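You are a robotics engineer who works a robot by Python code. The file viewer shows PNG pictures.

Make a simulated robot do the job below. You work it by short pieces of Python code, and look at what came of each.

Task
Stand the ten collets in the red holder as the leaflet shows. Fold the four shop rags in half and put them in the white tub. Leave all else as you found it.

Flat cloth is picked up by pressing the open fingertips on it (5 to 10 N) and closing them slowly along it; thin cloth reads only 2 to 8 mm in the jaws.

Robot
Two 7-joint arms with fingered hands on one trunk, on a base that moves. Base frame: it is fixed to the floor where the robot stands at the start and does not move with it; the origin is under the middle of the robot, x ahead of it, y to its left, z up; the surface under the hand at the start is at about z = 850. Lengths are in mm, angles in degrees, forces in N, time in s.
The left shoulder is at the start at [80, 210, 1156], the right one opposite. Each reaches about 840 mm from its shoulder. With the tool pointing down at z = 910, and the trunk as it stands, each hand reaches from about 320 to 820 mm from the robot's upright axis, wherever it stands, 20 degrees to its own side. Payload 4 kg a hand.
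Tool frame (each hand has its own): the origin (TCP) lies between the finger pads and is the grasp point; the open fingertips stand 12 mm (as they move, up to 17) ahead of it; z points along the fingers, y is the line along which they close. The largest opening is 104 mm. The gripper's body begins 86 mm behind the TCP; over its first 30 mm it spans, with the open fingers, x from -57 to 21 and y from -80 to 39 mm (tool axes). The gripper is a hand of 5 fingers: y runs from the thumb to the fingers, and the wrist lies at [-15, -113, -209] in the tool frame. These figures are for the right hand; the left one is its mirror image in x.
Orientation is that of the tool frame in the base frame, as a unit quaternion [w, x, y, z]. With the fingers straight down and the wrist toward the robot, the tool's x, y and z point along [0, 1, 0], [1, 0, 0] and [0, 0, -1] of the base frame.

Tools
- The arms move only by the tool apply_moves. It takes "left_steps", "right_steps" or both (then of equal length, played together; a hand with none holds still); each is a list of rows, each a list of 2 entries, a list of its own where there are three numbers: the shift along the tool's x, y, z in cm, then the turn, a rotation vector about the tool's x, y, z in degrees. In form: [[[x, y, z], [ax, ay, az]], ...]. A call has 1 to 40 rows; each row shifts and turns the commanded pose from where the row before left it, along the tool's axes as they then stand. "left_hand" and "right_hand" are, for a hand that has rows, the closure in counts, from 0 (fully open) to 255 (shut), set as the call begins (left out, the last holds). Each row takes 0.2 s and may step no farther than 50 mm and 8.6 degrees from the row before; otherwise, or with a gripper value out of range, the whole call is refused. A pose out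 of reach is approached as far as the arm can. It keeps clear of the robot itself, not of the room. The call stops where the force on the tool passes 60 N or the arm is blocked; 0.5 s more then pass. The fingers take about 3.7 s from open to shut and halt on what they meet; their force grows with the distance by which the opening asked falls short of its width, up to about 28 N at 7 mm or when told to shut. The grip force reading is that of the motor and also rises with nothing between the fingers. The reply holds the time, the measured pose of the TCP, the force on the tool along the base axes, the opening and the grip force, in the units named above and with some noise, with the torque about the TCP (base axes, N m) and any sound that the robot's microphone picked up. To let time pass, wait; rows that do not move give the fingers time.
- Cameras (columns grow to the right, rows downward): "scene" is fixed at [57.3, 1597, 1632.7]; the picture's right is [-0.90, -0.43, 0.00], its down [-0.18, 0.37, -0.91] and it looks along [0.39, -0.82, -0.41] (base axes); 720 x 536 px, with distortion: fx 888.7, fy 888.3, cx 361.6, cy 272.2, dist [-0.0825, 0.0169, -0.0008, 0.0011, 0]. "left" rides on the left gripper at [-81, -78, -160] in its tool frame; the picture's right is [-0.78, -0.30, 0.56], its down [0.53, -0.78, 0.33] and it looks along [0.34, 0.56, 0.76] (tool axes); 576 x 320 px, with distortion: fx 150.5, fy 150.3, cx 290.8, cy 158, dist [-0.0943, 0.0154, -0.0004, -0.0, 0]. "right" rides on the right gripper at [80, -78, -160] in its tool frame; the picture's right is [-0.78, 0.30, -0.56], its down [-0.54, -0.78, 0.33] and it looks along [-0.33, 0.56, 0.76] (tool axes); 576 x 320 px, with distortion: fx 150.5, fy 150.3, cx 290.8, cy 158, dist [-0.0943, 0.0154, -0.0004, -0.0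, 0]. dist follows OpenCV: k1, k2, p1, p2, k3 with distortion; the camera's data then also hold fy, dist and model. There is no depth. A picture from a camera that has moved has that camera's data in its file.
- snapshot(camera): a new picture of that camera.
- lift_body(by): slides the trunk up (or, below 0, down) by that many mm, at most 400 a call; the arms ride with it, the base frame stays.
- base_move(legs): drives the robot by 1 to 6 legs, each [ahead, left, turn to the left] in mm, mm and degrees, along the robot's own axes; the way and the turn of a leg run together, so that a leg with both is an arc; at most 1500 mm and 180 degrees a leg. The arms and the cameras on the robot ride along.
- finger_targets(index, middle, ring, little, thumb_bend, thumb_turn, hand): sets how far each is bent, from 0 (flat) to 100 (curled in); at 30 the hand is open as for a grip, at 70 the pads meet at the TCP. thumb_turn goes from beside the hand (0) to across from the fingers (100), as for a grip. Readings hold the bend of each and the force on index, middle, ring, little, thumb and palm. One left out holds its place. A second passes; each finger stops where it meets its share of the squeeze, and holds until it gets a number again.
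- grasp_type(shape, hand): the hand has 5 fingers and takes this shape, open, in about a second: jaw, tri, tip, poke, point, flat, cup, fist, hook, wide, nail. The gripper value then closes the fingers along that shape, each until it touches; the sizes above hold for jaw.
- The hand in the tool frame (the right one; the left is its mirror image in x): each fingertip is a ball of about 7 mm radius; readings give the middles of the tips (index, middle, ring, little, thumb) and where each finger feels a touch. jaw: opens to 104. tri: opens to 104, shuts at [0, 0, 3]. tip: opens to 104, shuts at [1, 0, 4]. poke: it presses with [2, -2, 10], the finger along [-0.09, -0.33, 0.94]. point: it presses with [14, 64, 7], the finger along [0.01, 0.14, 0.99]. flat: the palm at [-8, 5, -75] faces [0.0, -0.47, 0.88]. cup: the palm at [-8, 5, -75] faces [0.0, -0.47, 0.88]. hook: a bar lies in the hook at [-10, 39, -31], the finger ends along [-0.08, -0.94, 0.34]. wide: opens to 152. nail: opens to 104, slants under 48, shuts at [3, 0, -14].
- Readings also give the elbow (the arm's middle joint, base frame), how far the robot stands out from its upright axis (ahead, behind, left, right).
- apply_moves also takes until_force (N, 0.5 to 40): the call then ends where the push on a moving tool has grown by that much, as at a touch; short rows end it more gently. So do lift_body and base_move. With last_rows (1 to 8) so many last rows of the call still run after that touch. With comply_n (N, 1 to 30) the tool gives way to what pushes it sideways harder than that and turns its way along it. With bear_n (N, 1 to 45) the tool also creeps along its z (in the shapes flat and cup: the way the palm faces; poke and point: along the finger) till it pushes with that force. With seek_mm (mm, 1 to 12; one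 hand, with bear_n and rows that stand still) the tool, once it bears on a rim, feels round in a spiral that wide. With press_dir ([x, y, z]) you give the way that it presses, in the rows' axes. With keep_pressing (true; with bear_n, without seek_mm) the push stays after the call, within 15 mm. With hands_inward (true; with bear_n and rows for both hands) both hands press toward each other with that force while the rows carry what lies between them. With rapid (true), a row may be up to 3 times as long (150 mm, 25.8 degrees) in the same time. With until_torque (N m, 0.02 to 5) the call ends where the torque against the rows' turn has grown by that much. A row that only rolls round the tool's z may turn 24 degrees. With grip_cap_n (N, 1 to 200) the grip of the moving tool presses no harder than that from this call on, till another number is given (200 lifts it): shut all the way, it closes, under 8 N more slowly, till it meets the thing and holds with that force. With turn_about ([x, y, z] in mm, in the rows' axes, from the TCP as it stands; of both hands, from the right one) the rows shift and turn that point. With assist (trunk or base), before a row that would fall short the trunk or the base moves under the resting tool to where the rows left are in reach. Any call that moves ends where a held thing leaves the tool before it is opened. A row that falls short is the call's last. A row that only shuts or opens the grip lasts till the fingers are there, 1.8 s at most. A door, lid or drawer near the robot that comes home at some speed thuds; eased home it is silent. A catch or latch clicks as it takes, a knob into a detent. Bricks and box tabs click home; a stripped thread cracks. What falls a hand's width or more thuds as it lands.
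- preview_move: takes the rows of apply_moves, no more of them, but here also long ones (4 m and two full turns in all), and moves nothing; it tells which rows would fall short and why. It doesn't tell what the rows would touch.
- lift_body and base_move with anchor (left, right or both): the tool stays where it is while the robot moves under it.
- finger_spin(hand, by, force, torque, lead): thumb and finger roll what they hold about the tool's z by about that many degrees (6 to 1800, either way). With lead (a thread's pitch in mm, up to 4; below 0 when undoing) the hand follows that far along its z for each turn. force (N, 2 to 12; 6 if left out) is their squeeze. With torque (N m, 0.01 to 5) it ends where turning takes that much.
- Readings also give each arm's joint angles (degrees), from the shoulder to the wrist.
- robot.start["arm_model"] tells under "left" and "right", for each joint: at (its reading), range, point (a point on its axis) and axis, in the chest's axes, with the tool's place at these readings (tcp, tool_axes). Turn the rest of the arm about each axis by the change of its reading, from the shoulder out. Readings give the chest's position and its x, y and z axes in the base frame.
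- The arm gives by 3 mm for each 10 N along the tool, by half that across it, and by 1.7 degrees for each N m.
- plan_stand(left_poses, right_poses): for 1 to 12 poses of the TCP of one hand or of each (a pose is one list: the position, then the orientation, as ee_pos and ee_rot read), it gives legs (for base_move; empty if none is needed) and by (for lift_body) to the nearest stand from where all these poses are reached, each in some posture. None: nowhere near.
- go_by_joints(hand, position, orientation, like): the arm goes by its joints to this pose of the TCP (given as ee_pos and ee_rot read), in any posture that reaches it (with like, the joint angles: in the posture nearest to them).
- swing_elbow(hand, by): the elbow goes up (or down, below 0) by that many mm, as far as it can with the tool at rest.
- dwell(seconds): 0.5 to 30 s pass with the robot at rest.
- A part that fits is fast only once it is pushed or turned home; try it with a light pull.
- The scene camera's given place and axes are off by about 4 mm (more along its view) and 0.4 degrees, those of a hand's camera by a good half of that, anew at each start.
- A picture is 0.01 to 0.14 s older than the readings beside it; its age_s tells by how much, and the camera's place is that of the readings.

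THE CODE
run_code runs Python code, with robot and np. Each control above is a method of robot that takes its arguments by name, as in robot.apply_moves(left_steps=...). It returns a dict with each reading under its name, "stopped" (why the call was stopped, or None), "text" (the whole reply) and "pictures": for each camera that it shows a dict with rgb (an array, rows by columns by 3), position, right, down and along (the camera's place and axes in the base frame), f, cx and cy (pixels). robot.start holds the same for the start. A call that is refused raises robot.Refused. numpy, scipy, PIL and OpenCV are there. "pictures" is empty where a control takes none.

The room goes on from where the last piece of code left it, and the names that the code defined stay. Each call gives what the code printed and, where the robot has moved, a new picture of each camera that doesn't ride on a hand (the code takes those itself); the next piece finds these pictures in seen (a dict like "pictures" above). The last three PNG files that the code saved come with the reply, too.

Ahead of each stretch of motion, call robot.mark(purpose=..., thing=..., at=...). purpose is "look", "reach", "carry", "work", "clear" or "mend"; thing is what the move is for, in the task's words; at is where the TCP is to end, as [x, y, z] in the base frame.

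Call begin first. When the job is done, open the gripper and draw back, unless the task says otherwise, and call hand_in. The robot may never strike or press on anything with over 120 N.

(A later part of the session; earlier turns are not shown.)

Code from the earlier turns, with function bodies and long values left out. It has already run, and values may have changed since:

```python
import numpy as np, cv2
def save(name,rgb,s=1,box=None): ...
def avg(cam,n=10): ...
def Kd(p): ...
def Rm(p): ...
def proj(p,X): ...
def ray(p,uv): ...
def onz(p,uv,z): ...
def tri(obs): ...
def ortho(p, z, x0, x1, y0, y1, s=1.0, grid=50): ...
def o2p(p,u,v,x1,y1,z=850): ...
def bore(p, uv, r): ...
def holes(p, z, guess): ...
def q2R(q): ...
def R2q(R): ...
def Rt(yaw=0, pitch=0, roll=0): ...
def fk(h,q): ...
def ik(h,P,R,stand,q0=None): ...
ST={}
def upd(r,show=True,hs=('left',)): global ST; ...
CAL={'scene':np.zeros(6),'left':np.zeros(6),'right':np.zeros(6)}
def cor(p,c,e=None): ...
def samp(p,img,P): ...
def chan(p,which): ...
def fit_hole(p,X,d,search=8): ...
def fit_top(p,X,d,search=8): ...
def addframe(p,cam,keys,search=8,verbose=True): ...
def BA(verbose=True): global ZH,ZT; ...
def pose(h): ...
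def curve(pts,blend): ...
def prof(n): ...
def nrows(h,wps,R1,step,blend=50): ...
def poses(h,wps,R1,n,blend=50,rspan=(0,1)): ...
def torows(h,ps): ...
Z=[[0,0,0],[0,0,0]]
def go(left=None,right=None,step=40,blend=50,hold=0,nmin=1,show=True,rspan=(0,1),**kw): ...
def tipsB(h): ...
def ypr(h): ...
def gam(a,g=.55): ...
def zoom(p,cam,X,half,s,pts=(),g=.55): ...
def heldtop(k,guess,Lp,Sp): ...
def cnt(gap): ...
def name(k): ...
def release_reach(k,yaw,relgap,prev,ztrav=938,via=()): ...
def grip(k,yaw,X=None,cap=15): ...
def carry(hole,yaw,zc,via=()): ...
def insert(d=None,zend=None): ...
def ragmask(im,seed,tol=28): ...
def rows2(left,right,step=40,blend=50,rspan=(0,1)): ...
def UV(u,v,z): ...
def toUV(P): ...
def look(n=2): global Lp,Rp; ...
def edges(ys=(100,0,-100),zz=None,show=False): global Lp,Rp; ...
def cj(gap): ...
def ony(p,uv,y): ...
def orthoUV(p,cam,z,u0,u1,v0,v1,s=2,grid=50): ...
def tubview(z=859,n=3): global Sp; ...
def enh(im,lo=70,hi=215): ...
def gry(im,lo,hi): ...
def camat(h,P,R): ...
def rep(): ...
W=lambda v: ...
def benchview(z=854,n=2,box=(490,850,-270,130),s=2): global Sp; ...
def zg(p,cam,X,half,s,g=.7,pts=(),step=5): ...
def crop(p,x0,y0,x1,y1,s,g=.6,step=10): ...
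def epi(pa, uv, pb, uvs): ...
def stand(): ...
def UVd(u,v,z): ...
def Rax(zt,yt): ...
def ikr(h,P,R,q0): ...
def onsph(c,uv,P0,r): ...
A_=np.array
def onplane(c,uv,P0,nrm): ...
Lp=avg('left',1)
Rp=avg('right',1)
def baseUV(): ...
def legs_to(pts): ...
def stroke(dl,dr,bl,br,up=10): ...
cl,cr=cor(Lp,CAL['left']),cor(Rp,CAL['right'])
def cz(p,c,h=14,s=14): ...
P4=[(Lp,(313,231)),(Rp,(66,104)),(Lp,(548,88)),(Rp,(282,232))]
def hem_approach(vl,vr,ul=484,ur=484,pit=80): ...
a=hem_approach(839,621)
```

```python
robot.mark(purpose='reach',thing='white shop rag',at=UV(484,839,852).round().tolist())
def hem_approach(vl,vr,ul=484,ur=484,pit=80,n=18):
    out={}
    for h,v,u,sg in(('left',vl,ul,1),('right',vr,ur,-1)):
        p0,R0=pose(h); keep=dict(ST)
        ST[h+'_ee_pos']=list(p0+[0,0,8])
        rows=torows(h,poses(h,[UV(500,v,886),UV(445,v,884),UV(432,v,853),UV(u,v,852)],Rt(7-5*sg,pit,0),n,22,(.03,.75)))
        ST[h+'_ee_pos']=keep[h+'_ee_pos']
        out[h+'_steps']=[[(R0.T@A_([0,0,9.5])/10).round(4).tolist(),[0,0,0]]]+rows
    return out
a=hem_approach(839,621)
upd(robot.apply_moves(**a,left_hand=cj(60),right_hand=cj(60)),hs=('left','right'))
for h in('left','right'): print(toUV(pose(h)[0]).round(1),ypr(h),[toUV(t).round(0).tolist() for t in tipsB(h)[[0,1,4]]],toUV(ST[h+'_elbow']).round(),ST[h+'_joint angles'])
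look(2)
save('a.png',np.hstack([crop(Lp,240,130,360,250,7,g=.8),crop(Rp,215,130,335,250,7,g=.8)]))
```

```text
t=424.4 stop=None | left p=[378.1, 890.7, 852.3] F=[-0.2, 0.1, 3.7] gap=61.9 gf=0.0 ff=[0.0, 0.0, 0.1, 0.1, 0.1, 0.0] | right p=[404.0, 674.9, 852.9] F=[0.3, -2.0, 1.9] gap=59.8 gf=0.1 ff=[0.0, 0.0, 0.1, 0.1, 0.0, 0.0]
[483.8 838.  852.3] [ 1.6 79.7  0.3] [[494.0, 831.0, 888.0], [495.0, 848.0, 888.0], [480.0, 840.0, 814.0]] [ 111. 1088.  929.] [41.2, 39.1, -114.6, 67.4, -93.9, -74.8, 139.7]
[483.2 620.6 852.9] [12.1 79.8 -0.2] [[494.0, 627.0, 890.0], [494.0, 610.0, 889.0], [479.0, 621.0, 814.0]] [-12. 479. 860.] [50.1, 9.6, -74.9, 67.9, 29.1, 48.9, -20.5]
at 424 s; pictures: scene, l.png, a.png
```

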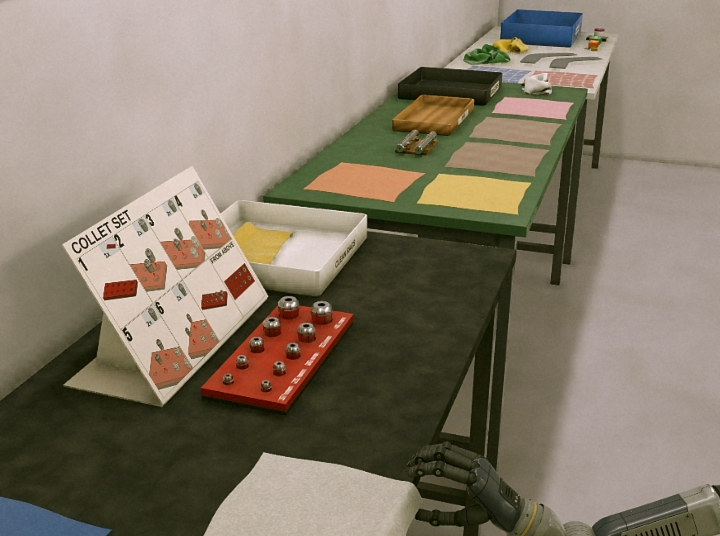

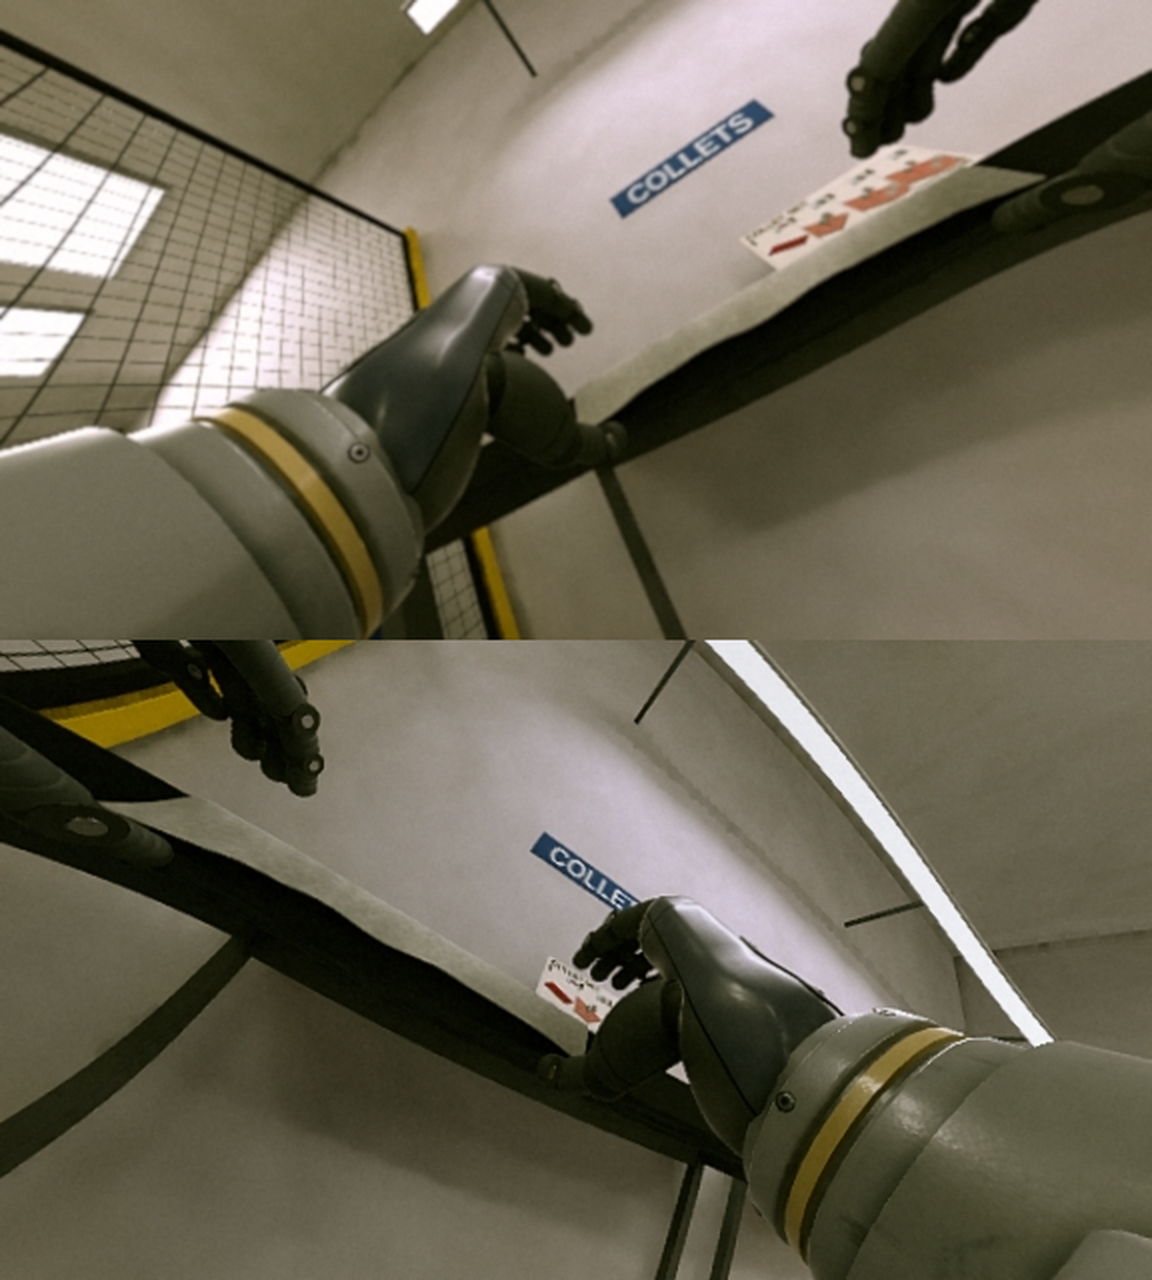

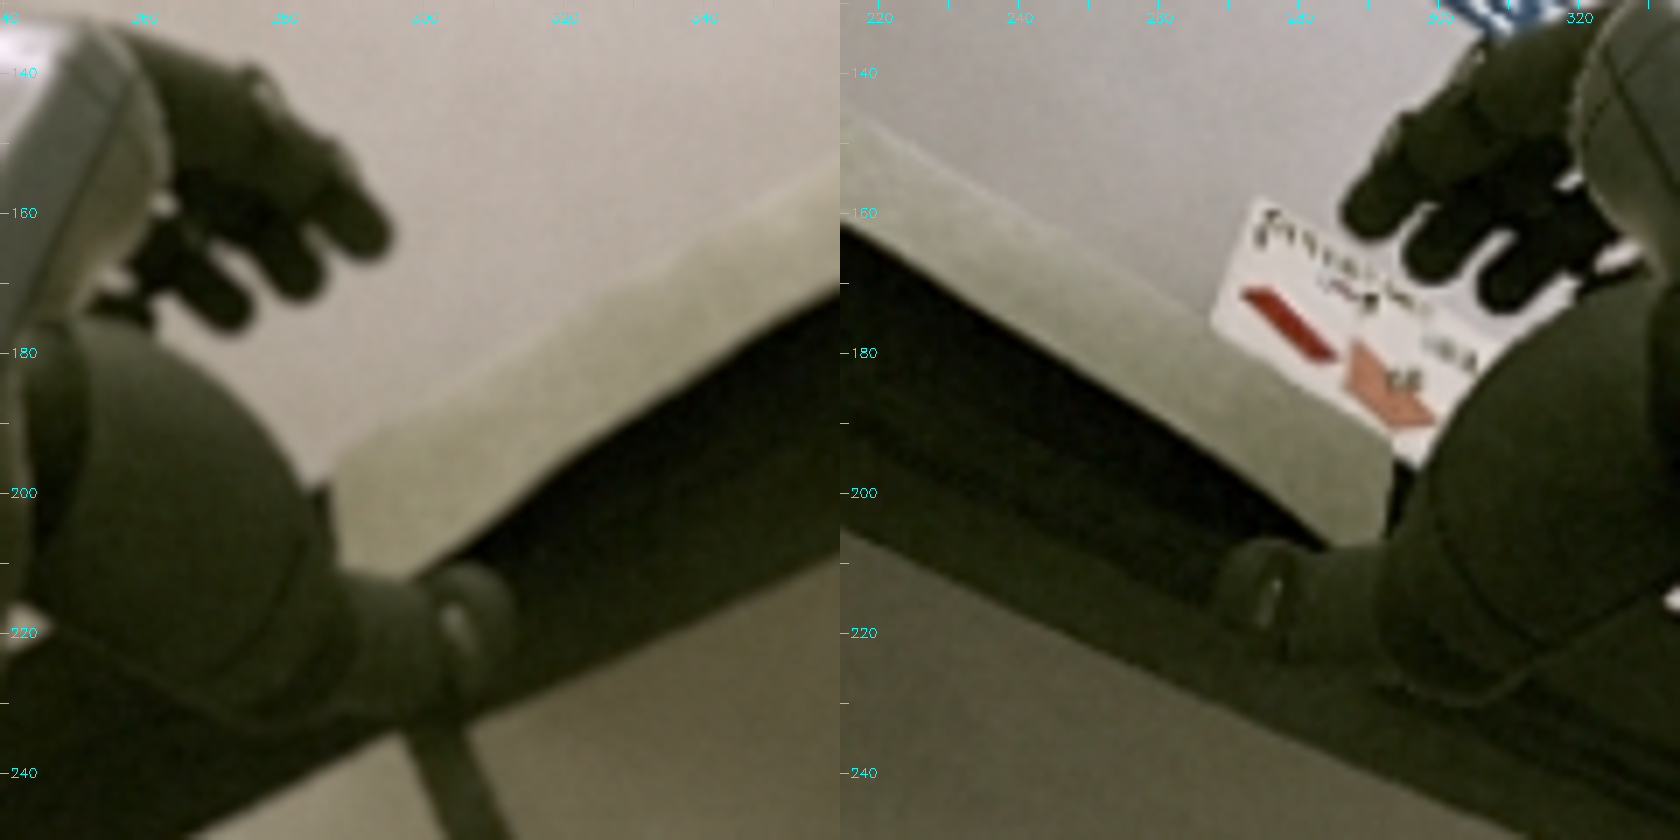

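```python
cl,cr=cor(Lp,CAL['left']),cor(Rp,CAL['right']); Sp=avg('scene',2); cs=cor(Sp,CAL['scene'])
for nm,Xc in(('NL',UV(470,855.2,832.1)),('NR',UV(472,602.4,838.6))): print(nm,proj(cl,Xc).round(),proj(cr,Xc).round(),proj(cs,Xc).round())
save('a.png',np.hstack([zg(Lp,'left',UV(472,602.4,838.6),40,8,pts=[UV(472,602.4,838.6)]),zg(Rp,'right',UV(470,855.2,832.1)+UV(0,-20,0),40,8,pts=[UV(470,855.2,832.1)]),zg(Sp,'scene',UV(472,602.4,838.6),32,10,pts=[UV(472,602.4,838.6)])]))
```

```text
NL [[284. 208.]] [[58. 68.]] [[377. 630.]]
NR [[518.  69.]] [[300. 200.]] [[429. 495.]]
left origin 477 29 scale 8
right origin 48 44 scale 8
scene origin 396 462 scale 10
at 424 s; pictures: a.png
```

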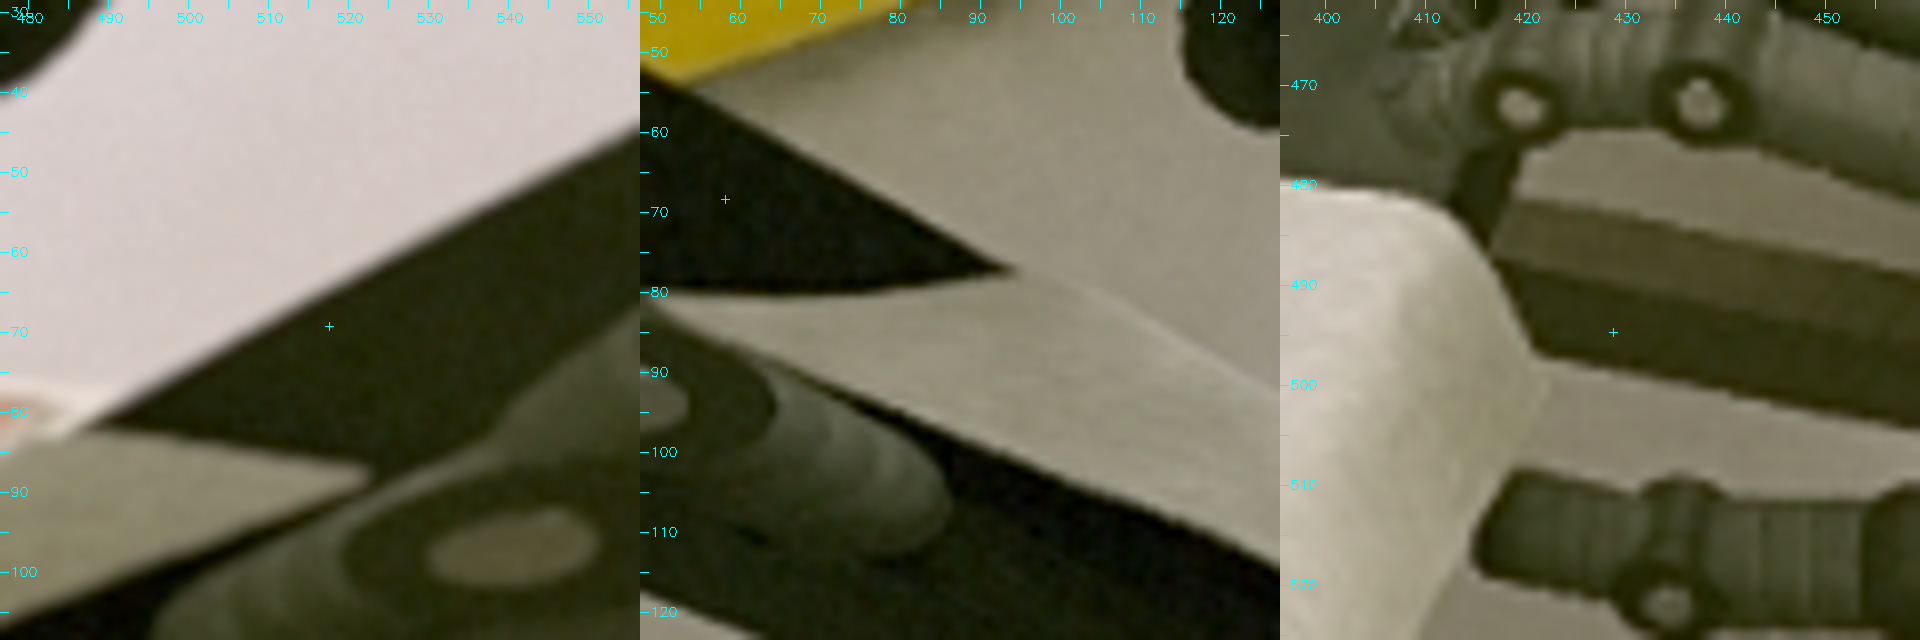

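```python
Xx,e=tri([(cl,A_([523.5,87.5])),(cs,A_([422.6,499]))]); print('NR',toUV(Xx).round(1),e,proj(cr,Xx).round())
eL=[(297,213),(305,207),(320,196),(340,182),(358,172),(375,164)]
for w in((55,84),(70,91),(85,98),(105,106),(125,113)): print(w,epi(cr,w,cl,eL))
eR=[(284,208),(270,198),(250,185),(230,172),(215,163)]
for w in((515,91),(500,97),(480,105)): print(w,epi(cl,w,cr,eR))
```

```text
NR [482.7 599.7 825. ] [array([ 1.9, -2.2]), array([-0.9,  0.7])] [[293. 211.]]
(55, 84) (np.float64(1.1224972160321824), array([464., 840., 820.]), array([297., 213.]))
(70, 91) (np.float64(0.42426406871192857), array([480., 847., 821.]), array([297., 213.]))
(85, 98) (np.float64(0.0), array([496., 851., 824.]), array([299., 212.]))
(105, 106) (np.float64(0.0), array([497., 835., 826.]), array([309., 204.]))
(125, 113) (np.float64(0.0), array([481., 805., 828.]), array([326., 192.]))
(515, 91) (np.float64(0.0), array([440., 648., 820.]), array([269., 197.]))
(500, 97) (np.float64(0.0), array([425., 669., 819.]), array([251., 185.]))
(480, 105) (np.float64(0.754983443527075), array([420., 683., 820.]), array([234., 175.]))
at 424 s; pictures: none, as the robot has not moved
```

```python
def both(dl,n,dr=None,**kw):
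    # dl: list of (du,dz) waypoints relative to now
    out={}
    for h,d in(('left',dl),('right',dr or dl)):
        p0=pose(h)[0]; out[h+'_steps']=torows(h,poses(h,[p0+UV(u,0,z) for u,z in d],None,n,4))
    return upd(robot.apply_moves(**out,**kw),hs=('left','right'))
both([(2,-6),(10,-6)],4,[(2,-3),(10.5,-3)])
both([(-3,2),(-12,6)],9,[(-3,1),(-12,2.5)],left_hand=cj(16),right_hand=cj(16))
for h in('left','right'): print(toUV(pose(h)[0]).round(1),[toUV(t).round(0).tolist() for t in tipsB(h)[[0,1,4]]])
look(2); Sp=avg('scene',3)
save('a.png',np.hstack([crop(Lp,255,150,335,230,8,g=.8),crop(Rp,240,150,320,230,8,g=.8),crop(Sp,390,456,470,536,8,g=.8)]))
```

```text
t=425.5 stop=None | left p=[388.3, 892.1, 846.0] F=[-1.2, -0.4, 4.6] gap=61.9 gf=0.0 ff=[0.1, 0.1, 0.0, 0.0, 0.1, 0.1] | right p=[414.7, 676.7, 849.5] F=[0.0, -1.9, 0.6] gap=59.8 gf=0.1 ff=[0.0, 0.0, 0.0, 0.0, 0.0, 0.1]
t=428.2 stop=stopped in row 7 (left hand): the held thing left the tool; the commanded pose is now the measured one | left p=[379.1, 891.5, 850.6] F=[0.2, 1.1, 5.6] gap=16.9 gf=0.1 ff=[0.0, 0.0, 0.0, 0.1, 0.1, 0.2] | right p=[406.0, 674.9, 851.3] F=[1.5, -1.7, 1.6] gap=13.7 gf=0.0 ff=[0.0, 0.0, 0.1, 0.0, 0.1, 0.0]
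[484.9 838.7 850.6] [[490.0, 832.0, 864.0], [492.0, 849.0, 865.0], [485.0, 838.0, 834.0]]
[485.2 620.4 851.3] [[491.0, 628.0, 866.0], [492.0, 609.0, 865.0], [485.0, 621.0, 834.0]]
at 428 s; pictures: scene, l.png, a.png
```

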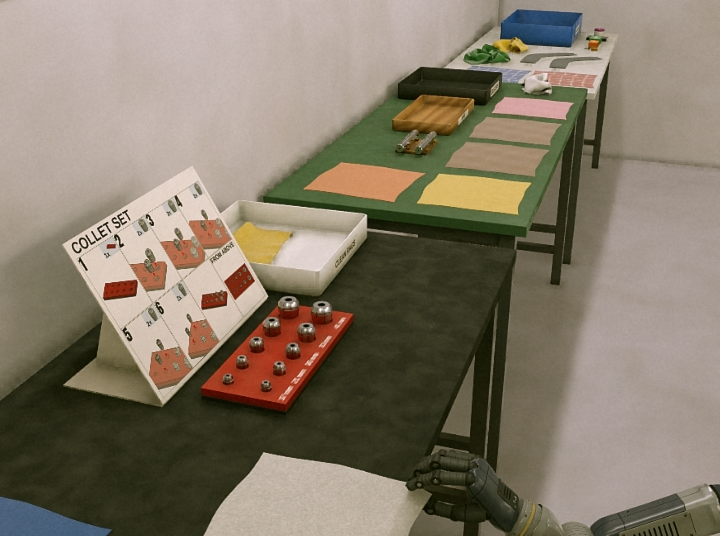

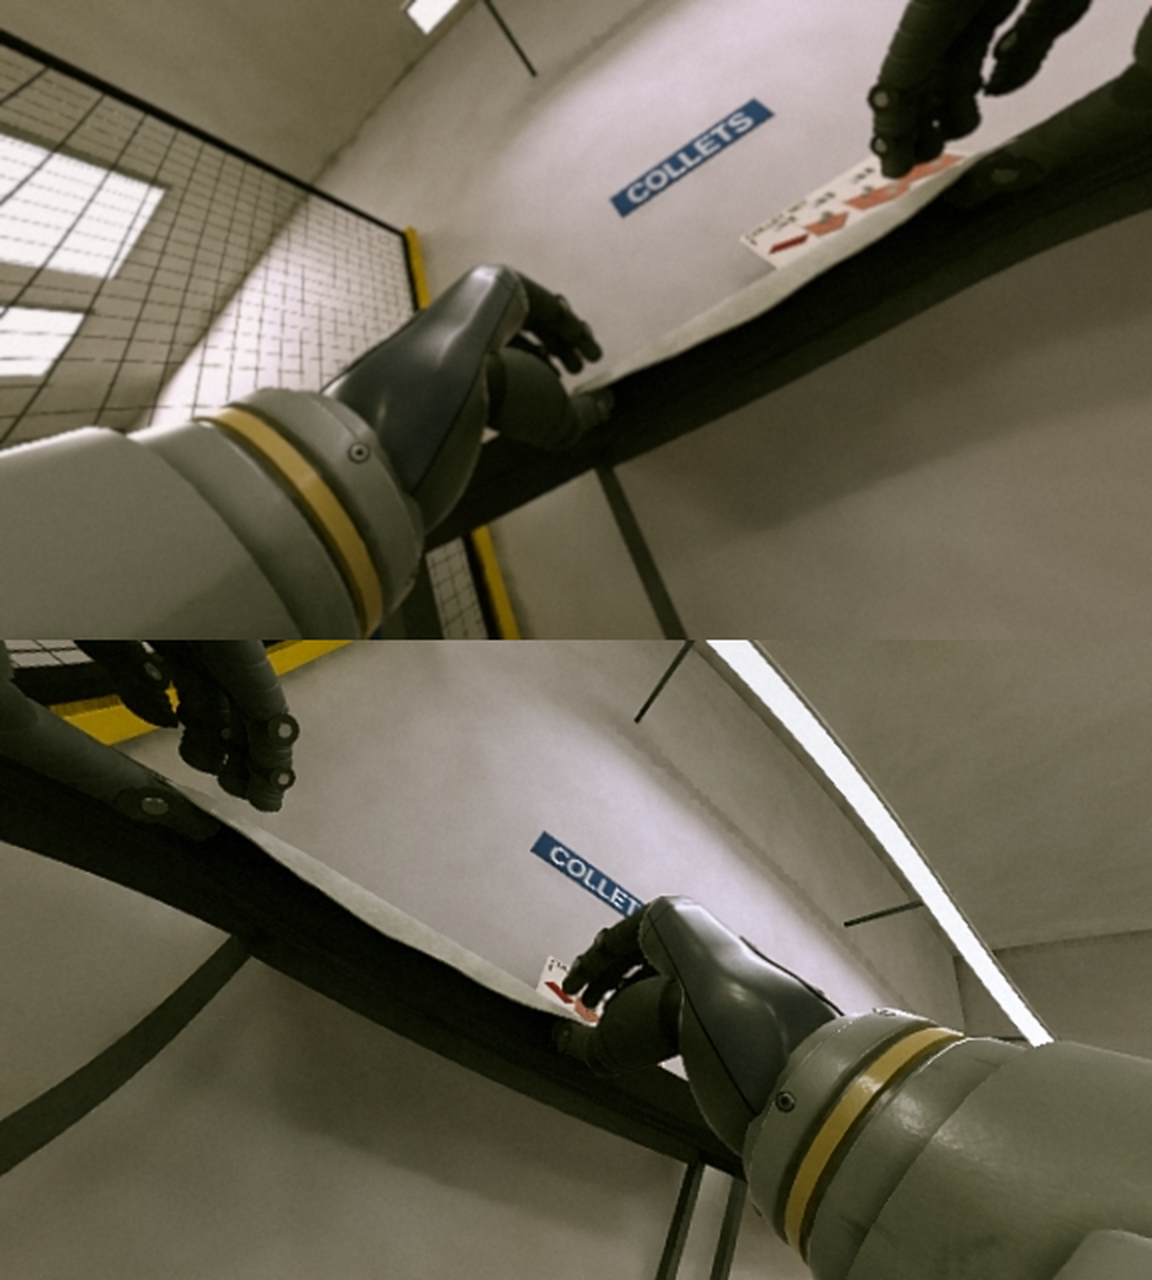

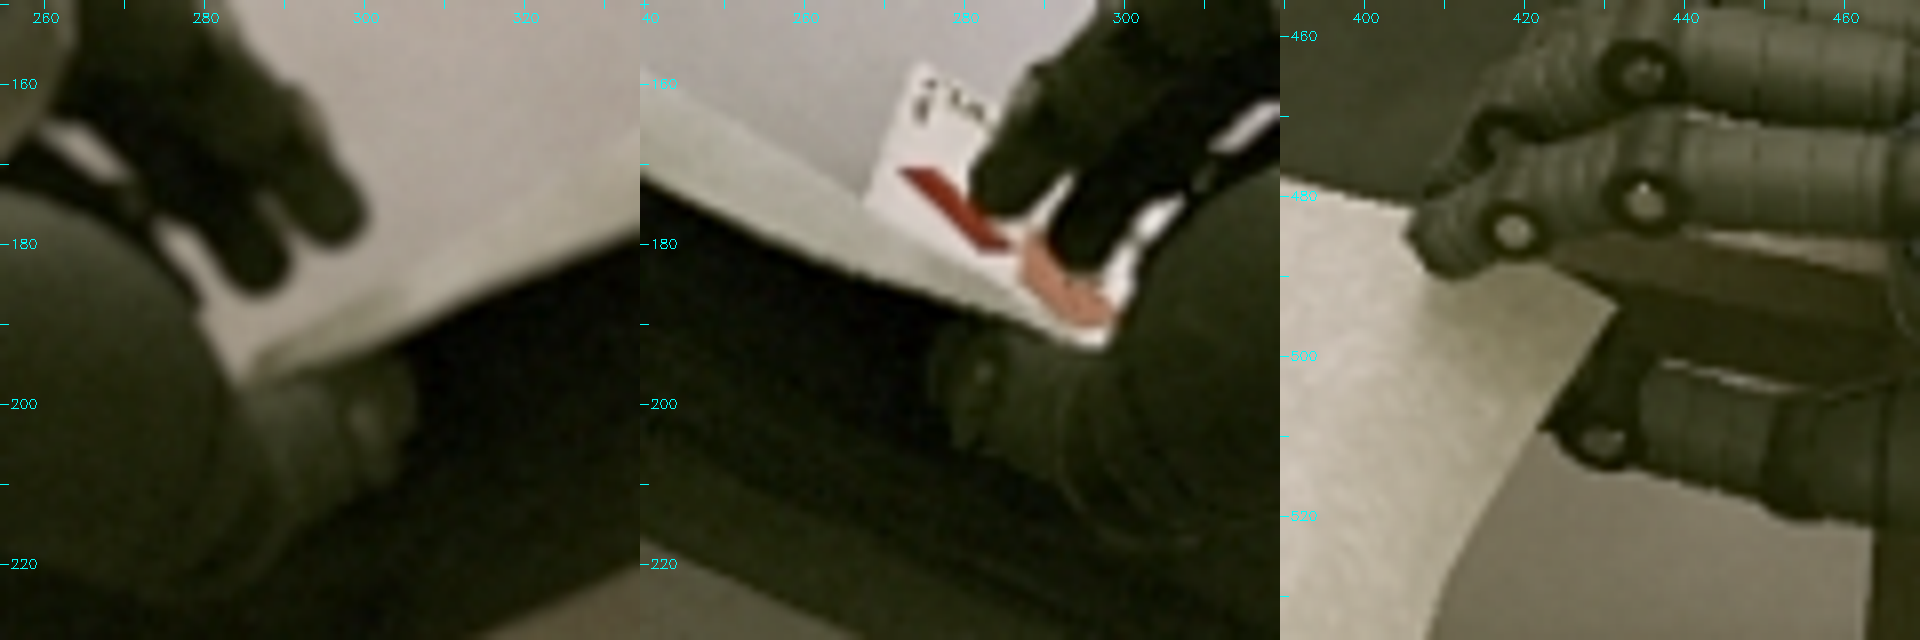

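```python
both([(-2,2)],3,left_hand=255,right_hand=255,grip_cap_n=10)
upd(robot.apply_moves(left_steps=[Z],right_steps=[Z],left_hand=255,right_hand=255),hs=('left','right'))
print(ST['left_fingertips'],ST['right_fingertips'])
pl,pr=toUV(pose('left')[0]),toUV(pose('right')[0])
Lw=[UV(520,pl[1]-1,930),UV(600,pl[1]-2,1060),UV(620,pl[1]-2,1180)]; Rw=[UV(520,pr[1]+1,930),UV(600,pr[1]+2,1060),UV(620,pr[1]+2,1180)]
a=rows2((Lw,Rt(7-4,28,0)),(Rw,Rt(7+4,28,0)),step=28,blend=50)
pv=robot.preview_move(**a); print(pv['text'][:300])
look(1); Sp=avg('scene',2)
save('a.png',np.hstack([crop(Lp,255,150,335,230,8,g=.8),crop(Rp,240,150,320,230,8,g=.8),crop(Sp,390,456,470,536,8,g=.8)]))
```

```text
t=429.7 stop=None | left p=[376.9, 890.8, 853.4] F=[-1.0, 0.3, 8.7] gap=0.0 gf=10.0 ff=[0.1, 0.1, 0.0, 0.0, 0.1, 0.1] | right p=[404.0, 673.9, 853.8] F=[1.4, -1.4, 3.2] gap=0.0 gf=9.7 ff=[0.1, 0.0, 0.1, 0.1, 0.0, 0.1]
t=430.2 stop=None | left p=[376.7, 890.5, 853.3] F=[-1.0, 0.1, 8.7] gap=0.0 gf=10.0 ff=[0.0, 0.0, 0.0, 0.0, 0.0, 0.0] | right p=[403.9, 673.8, 853.8] F=[1.3, -1.4, 3.5] gap=0.0 gf=9.9 ff=[0.0, 0.1, 0.1, 0.0, 0.0, 0.0]
[[-4.6, 6.6, 4.7], [11.7, 0.3, 4.9], [27.7, 0.2, 1.7], [43.4, 1.8, -11.6], [1.0, -6.3, 4.9]] [[7.0, 1.7, 4.1], [-10.5, 6.1, 5.2], [-28.5, -0.5, 0.5], [-42.0, 2.1, -11.6], [-1.5, -8.2, 4.0]]
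every row is in reach
left fingertips at the last pose, as now bent (base frame): [[522.0, 901.0, 1178.0], [515.0, 918.0, 1175.0], [512.0, 934.0, 1178.0], [507.0, 949.0, 1191.0], [511.0, 907.0, 1172.0]]
right fingertips at the last pose, as now bent (base frame): [[542.0, 700.0, 1177.0], [549.0, 684
at 433 s; pictures: scene, l.png, a.png
```

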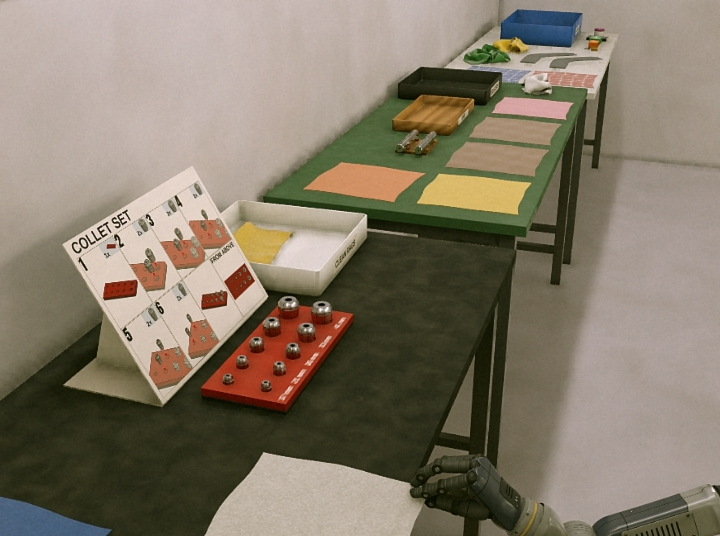

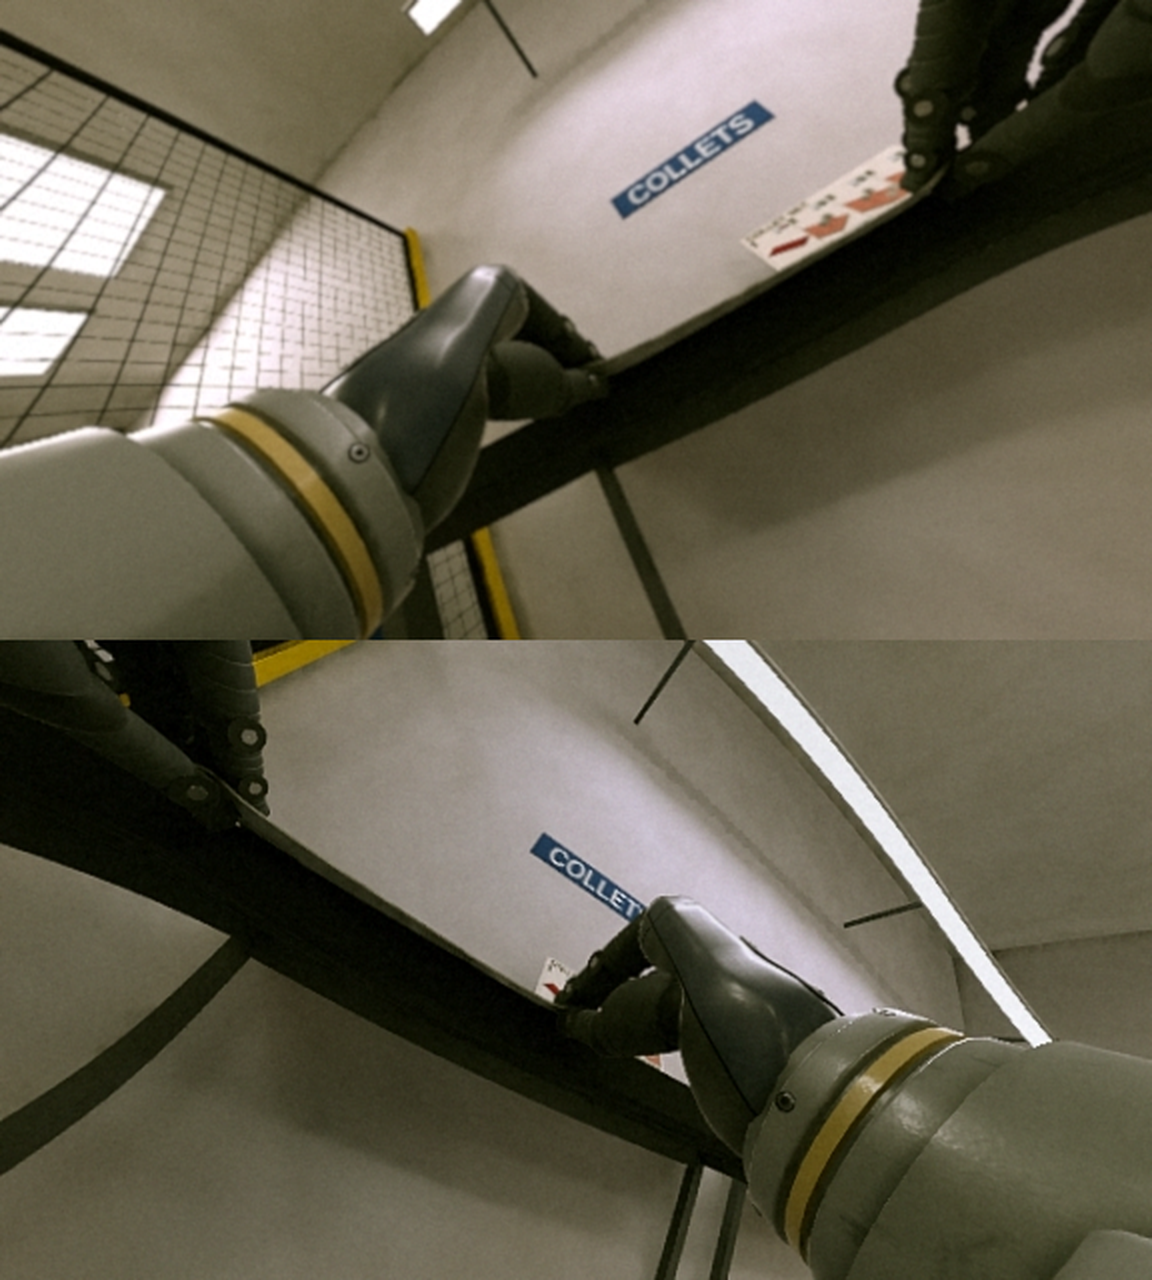

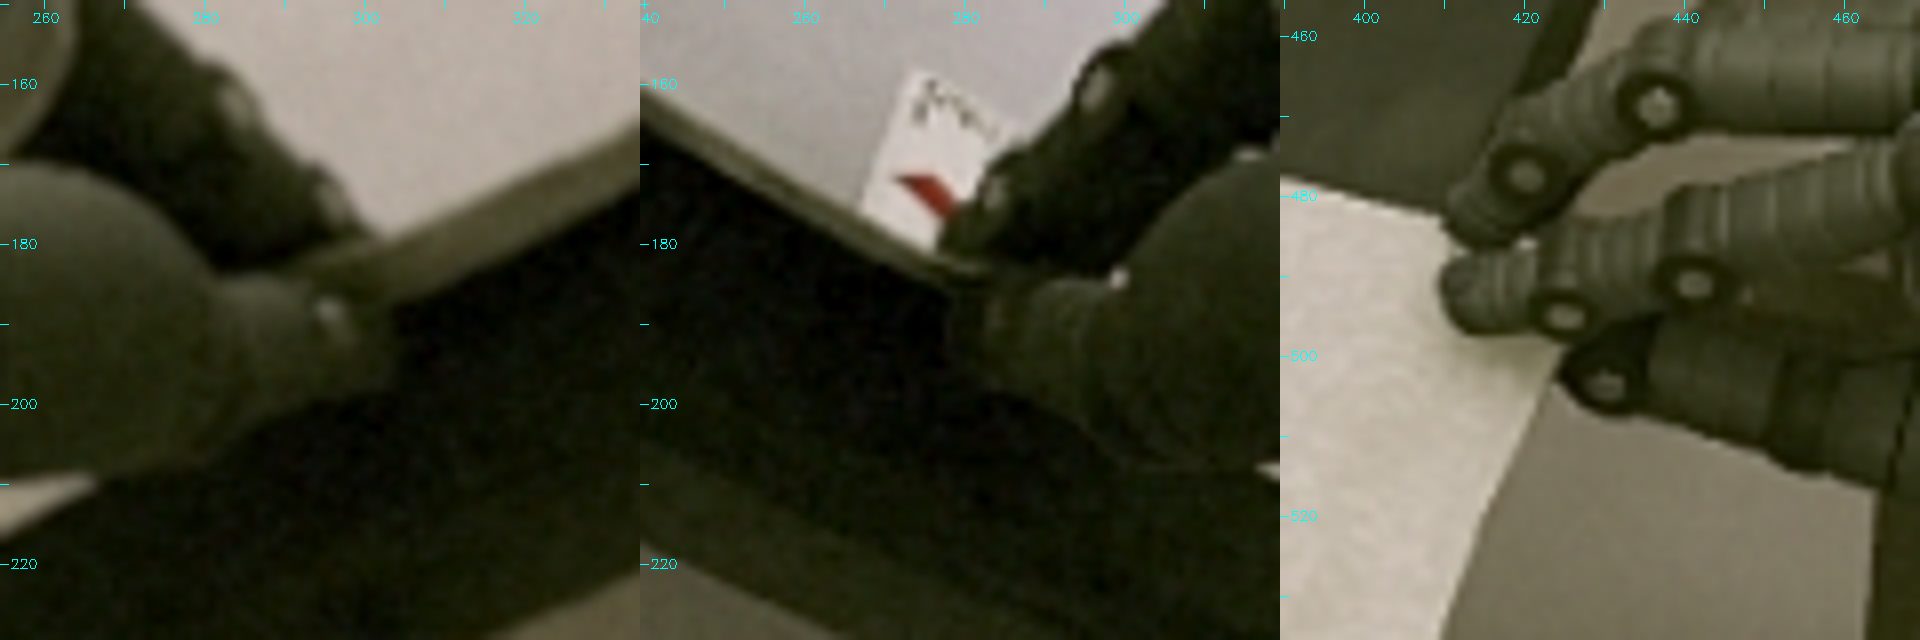

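```python
robot.mark(purpose='carry',thing='white shop rag',at=UV(480,773,1182).round().tolist())
def lift_rows(dv):
    pl,pr=toUV(pose('left')[0]),toUV(pose('right')[0])
    path=[(pl[0]-1,0,880,.5),(520,0,1000,1.5),(515,dv*.3,1110,2),(478,dv,1182,2)]
    Lw=[UV(u,pl[1]+d-s,z) for u,d,z,s in path]; Rw=[UV(u,pr[1]+d+s,z) for u,d,z,s in path]
    return rows2((Lw,Rt(7-4,28,0)),(Rw,Rt(7+4,28,0)),step=28,blend=40)
a=lift_rows(-63)
pv=robot.preview_move(**a); print(pv['text'][:40])
if 'every row' in pv['text']:
    upd(robot.apply_moves(**a),hs=('left','right'))
    for h in('left','right'): print(toUV(pose(h)[0]).round(1),toUV(ST[h+'_elbow']).round(),ST[h+'_joint angles'])
look(1)
```

```text
every row is in reach
left fingertips at
t=439.2 stop=None | left p=[381.2, 826.3, 1181.7] F=[-0.2, 1.6, 3.0] gap=0.0 gf=10.1 ff=[0.1, 0.1, 0.0, 0.0, 0.1, 0.0] | right p=[406.6, 613.4, 1181.3] F=[-1.3, 0.8, -0.1] gap=0.0 gf=9.9 ff=[0.0, 0.1, 0.0, 0.0, 0.0, 0.0]
[ 479.1  773.7 1181.7] [ 250. 1067. 1178.] [20.8, 95.8, -61.1, 96.3, 38.4, -90.0, 58.9]
[ 478.3  559.3 1181.3] [ 189.  731. 1111.] [-41.2, 83.7, 47.1, 103.1, -38.4, -90.6, -41.4]
at 440 s; pictures: scene, l.png
```

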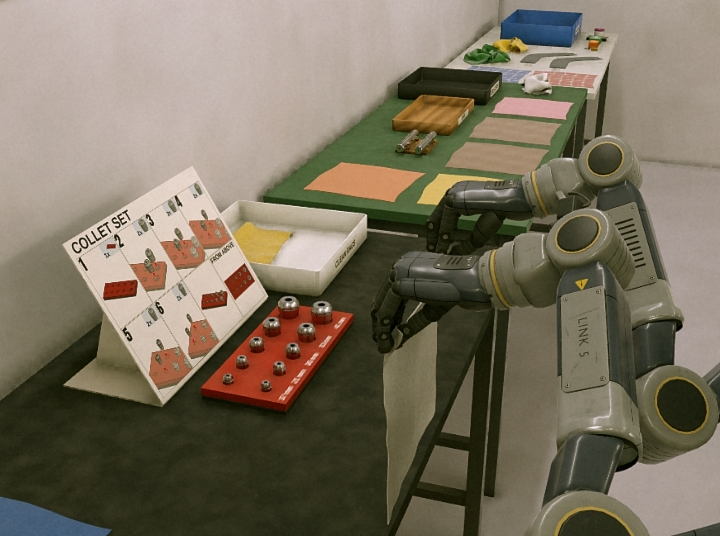

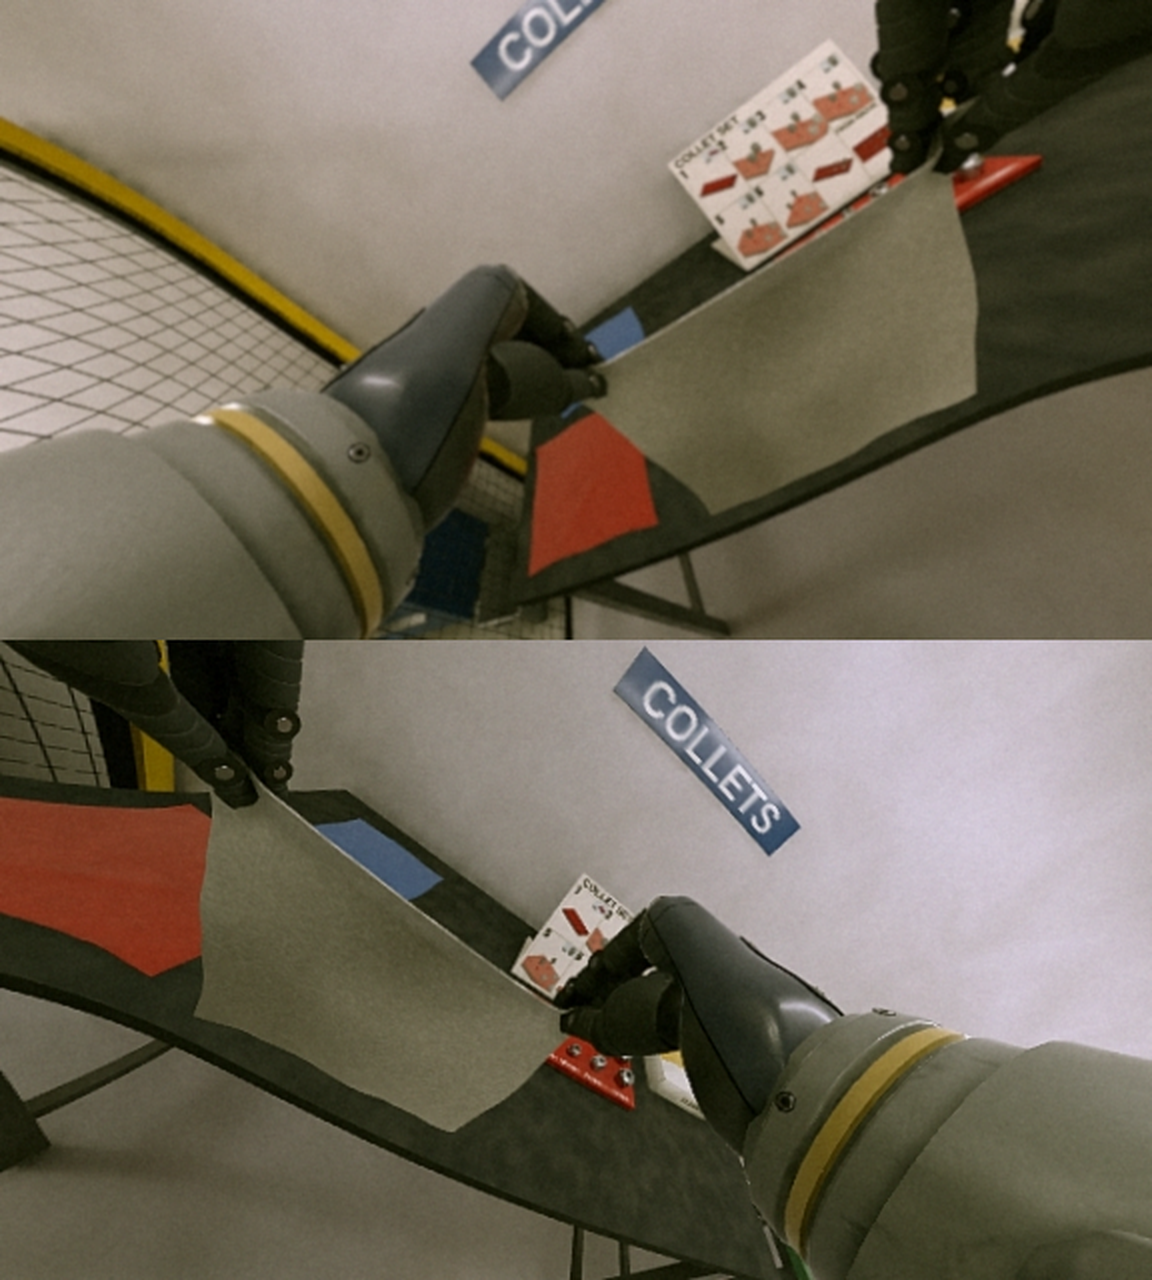

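```python
robot.mark(purpose='carry',thing='white shop rag',at=UV(1000,30,1128).round().tolist())
lg=legs_to([(150,30),(297,-9)]); lg=[[float(x) for x in l] for l in lg]
upd(robot.base_move(legs=lg),hs=('left','right'))
pl,pr=toUV(pose('left')[0]),toUV(pose('right')[0]); print(baseUV(),pl.round(),pr.round())
span=pl[1]-pr[1]; VC=-82
def two(path,span,vc,Rl,Rr,step=16,blend=30,dl=(0,0),**kw):
    Lw=[UV(u+dl[0],vc+span/2,z+dl[1]) for u,z in path]; Rw=[UV(u,vc-span/2,z) for u,z in path]
    return rows2((Lw,Rl),(Rw,Rr),step=step,blend=blend,**kw)
a=two([(1000,1130)],span,VC,Rt(7-2,28,0),Rt(7+3,28,0),step=14)
pv=robot.preview_move(**a); print(pv['text'][:30])
if 'every row' in pv['text']:
    upd(robot.apply_moves(left_steps=a['left_steps']+[Z]*3,right_steps=a['right_steps']+[Z]*3),hs=('left','right'))
look(1); Sp=avg('scene',1)
save('b.png',zoom(Sp,'scene',UV(1000,-80,980),110,5,[],.9))
```

```text
t=446.1 stop=None | left p=[867.9, 129.2, 1180.5] F=[0.1, 1.0, 5.2] gap=0.0 gf=10.4 ff=[0.0, 0.0, 0.1, 0.0, 0.0, 0.0] | right p=[893.6, -82.9, 1180.4] F=[-0.3, -0.2, 1.0] gap=0.0 gf=9.7 ff=[0.1, 0.0, 0.0, 0.0, 0.0, 0.1]
(array([293.66085555, -15.00006385]), -0.20000000000000018) [ 877.   22. 1180.] [ 877. -191. 1180.]
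every row is in reach
left fin
t=449.4 stop=None | left p=[988.3, 146.7, 1131.0] F=[0.9, 1.5, 4.4] gap=0.0 gf=10.1 ff=[0.0, 0.1, 0.0, 0.0, 0.0, 0.0] | right p=[1014.4, -65.5, 1131.1] F=[-0.6, 1.3, 0.7] gap=0.0 gf=10.3 ff=[0.0, 0.0, 0.1, 0.1, 0.0, 0.1]
at 450 s; pictures: scene, l.png, b.png
```

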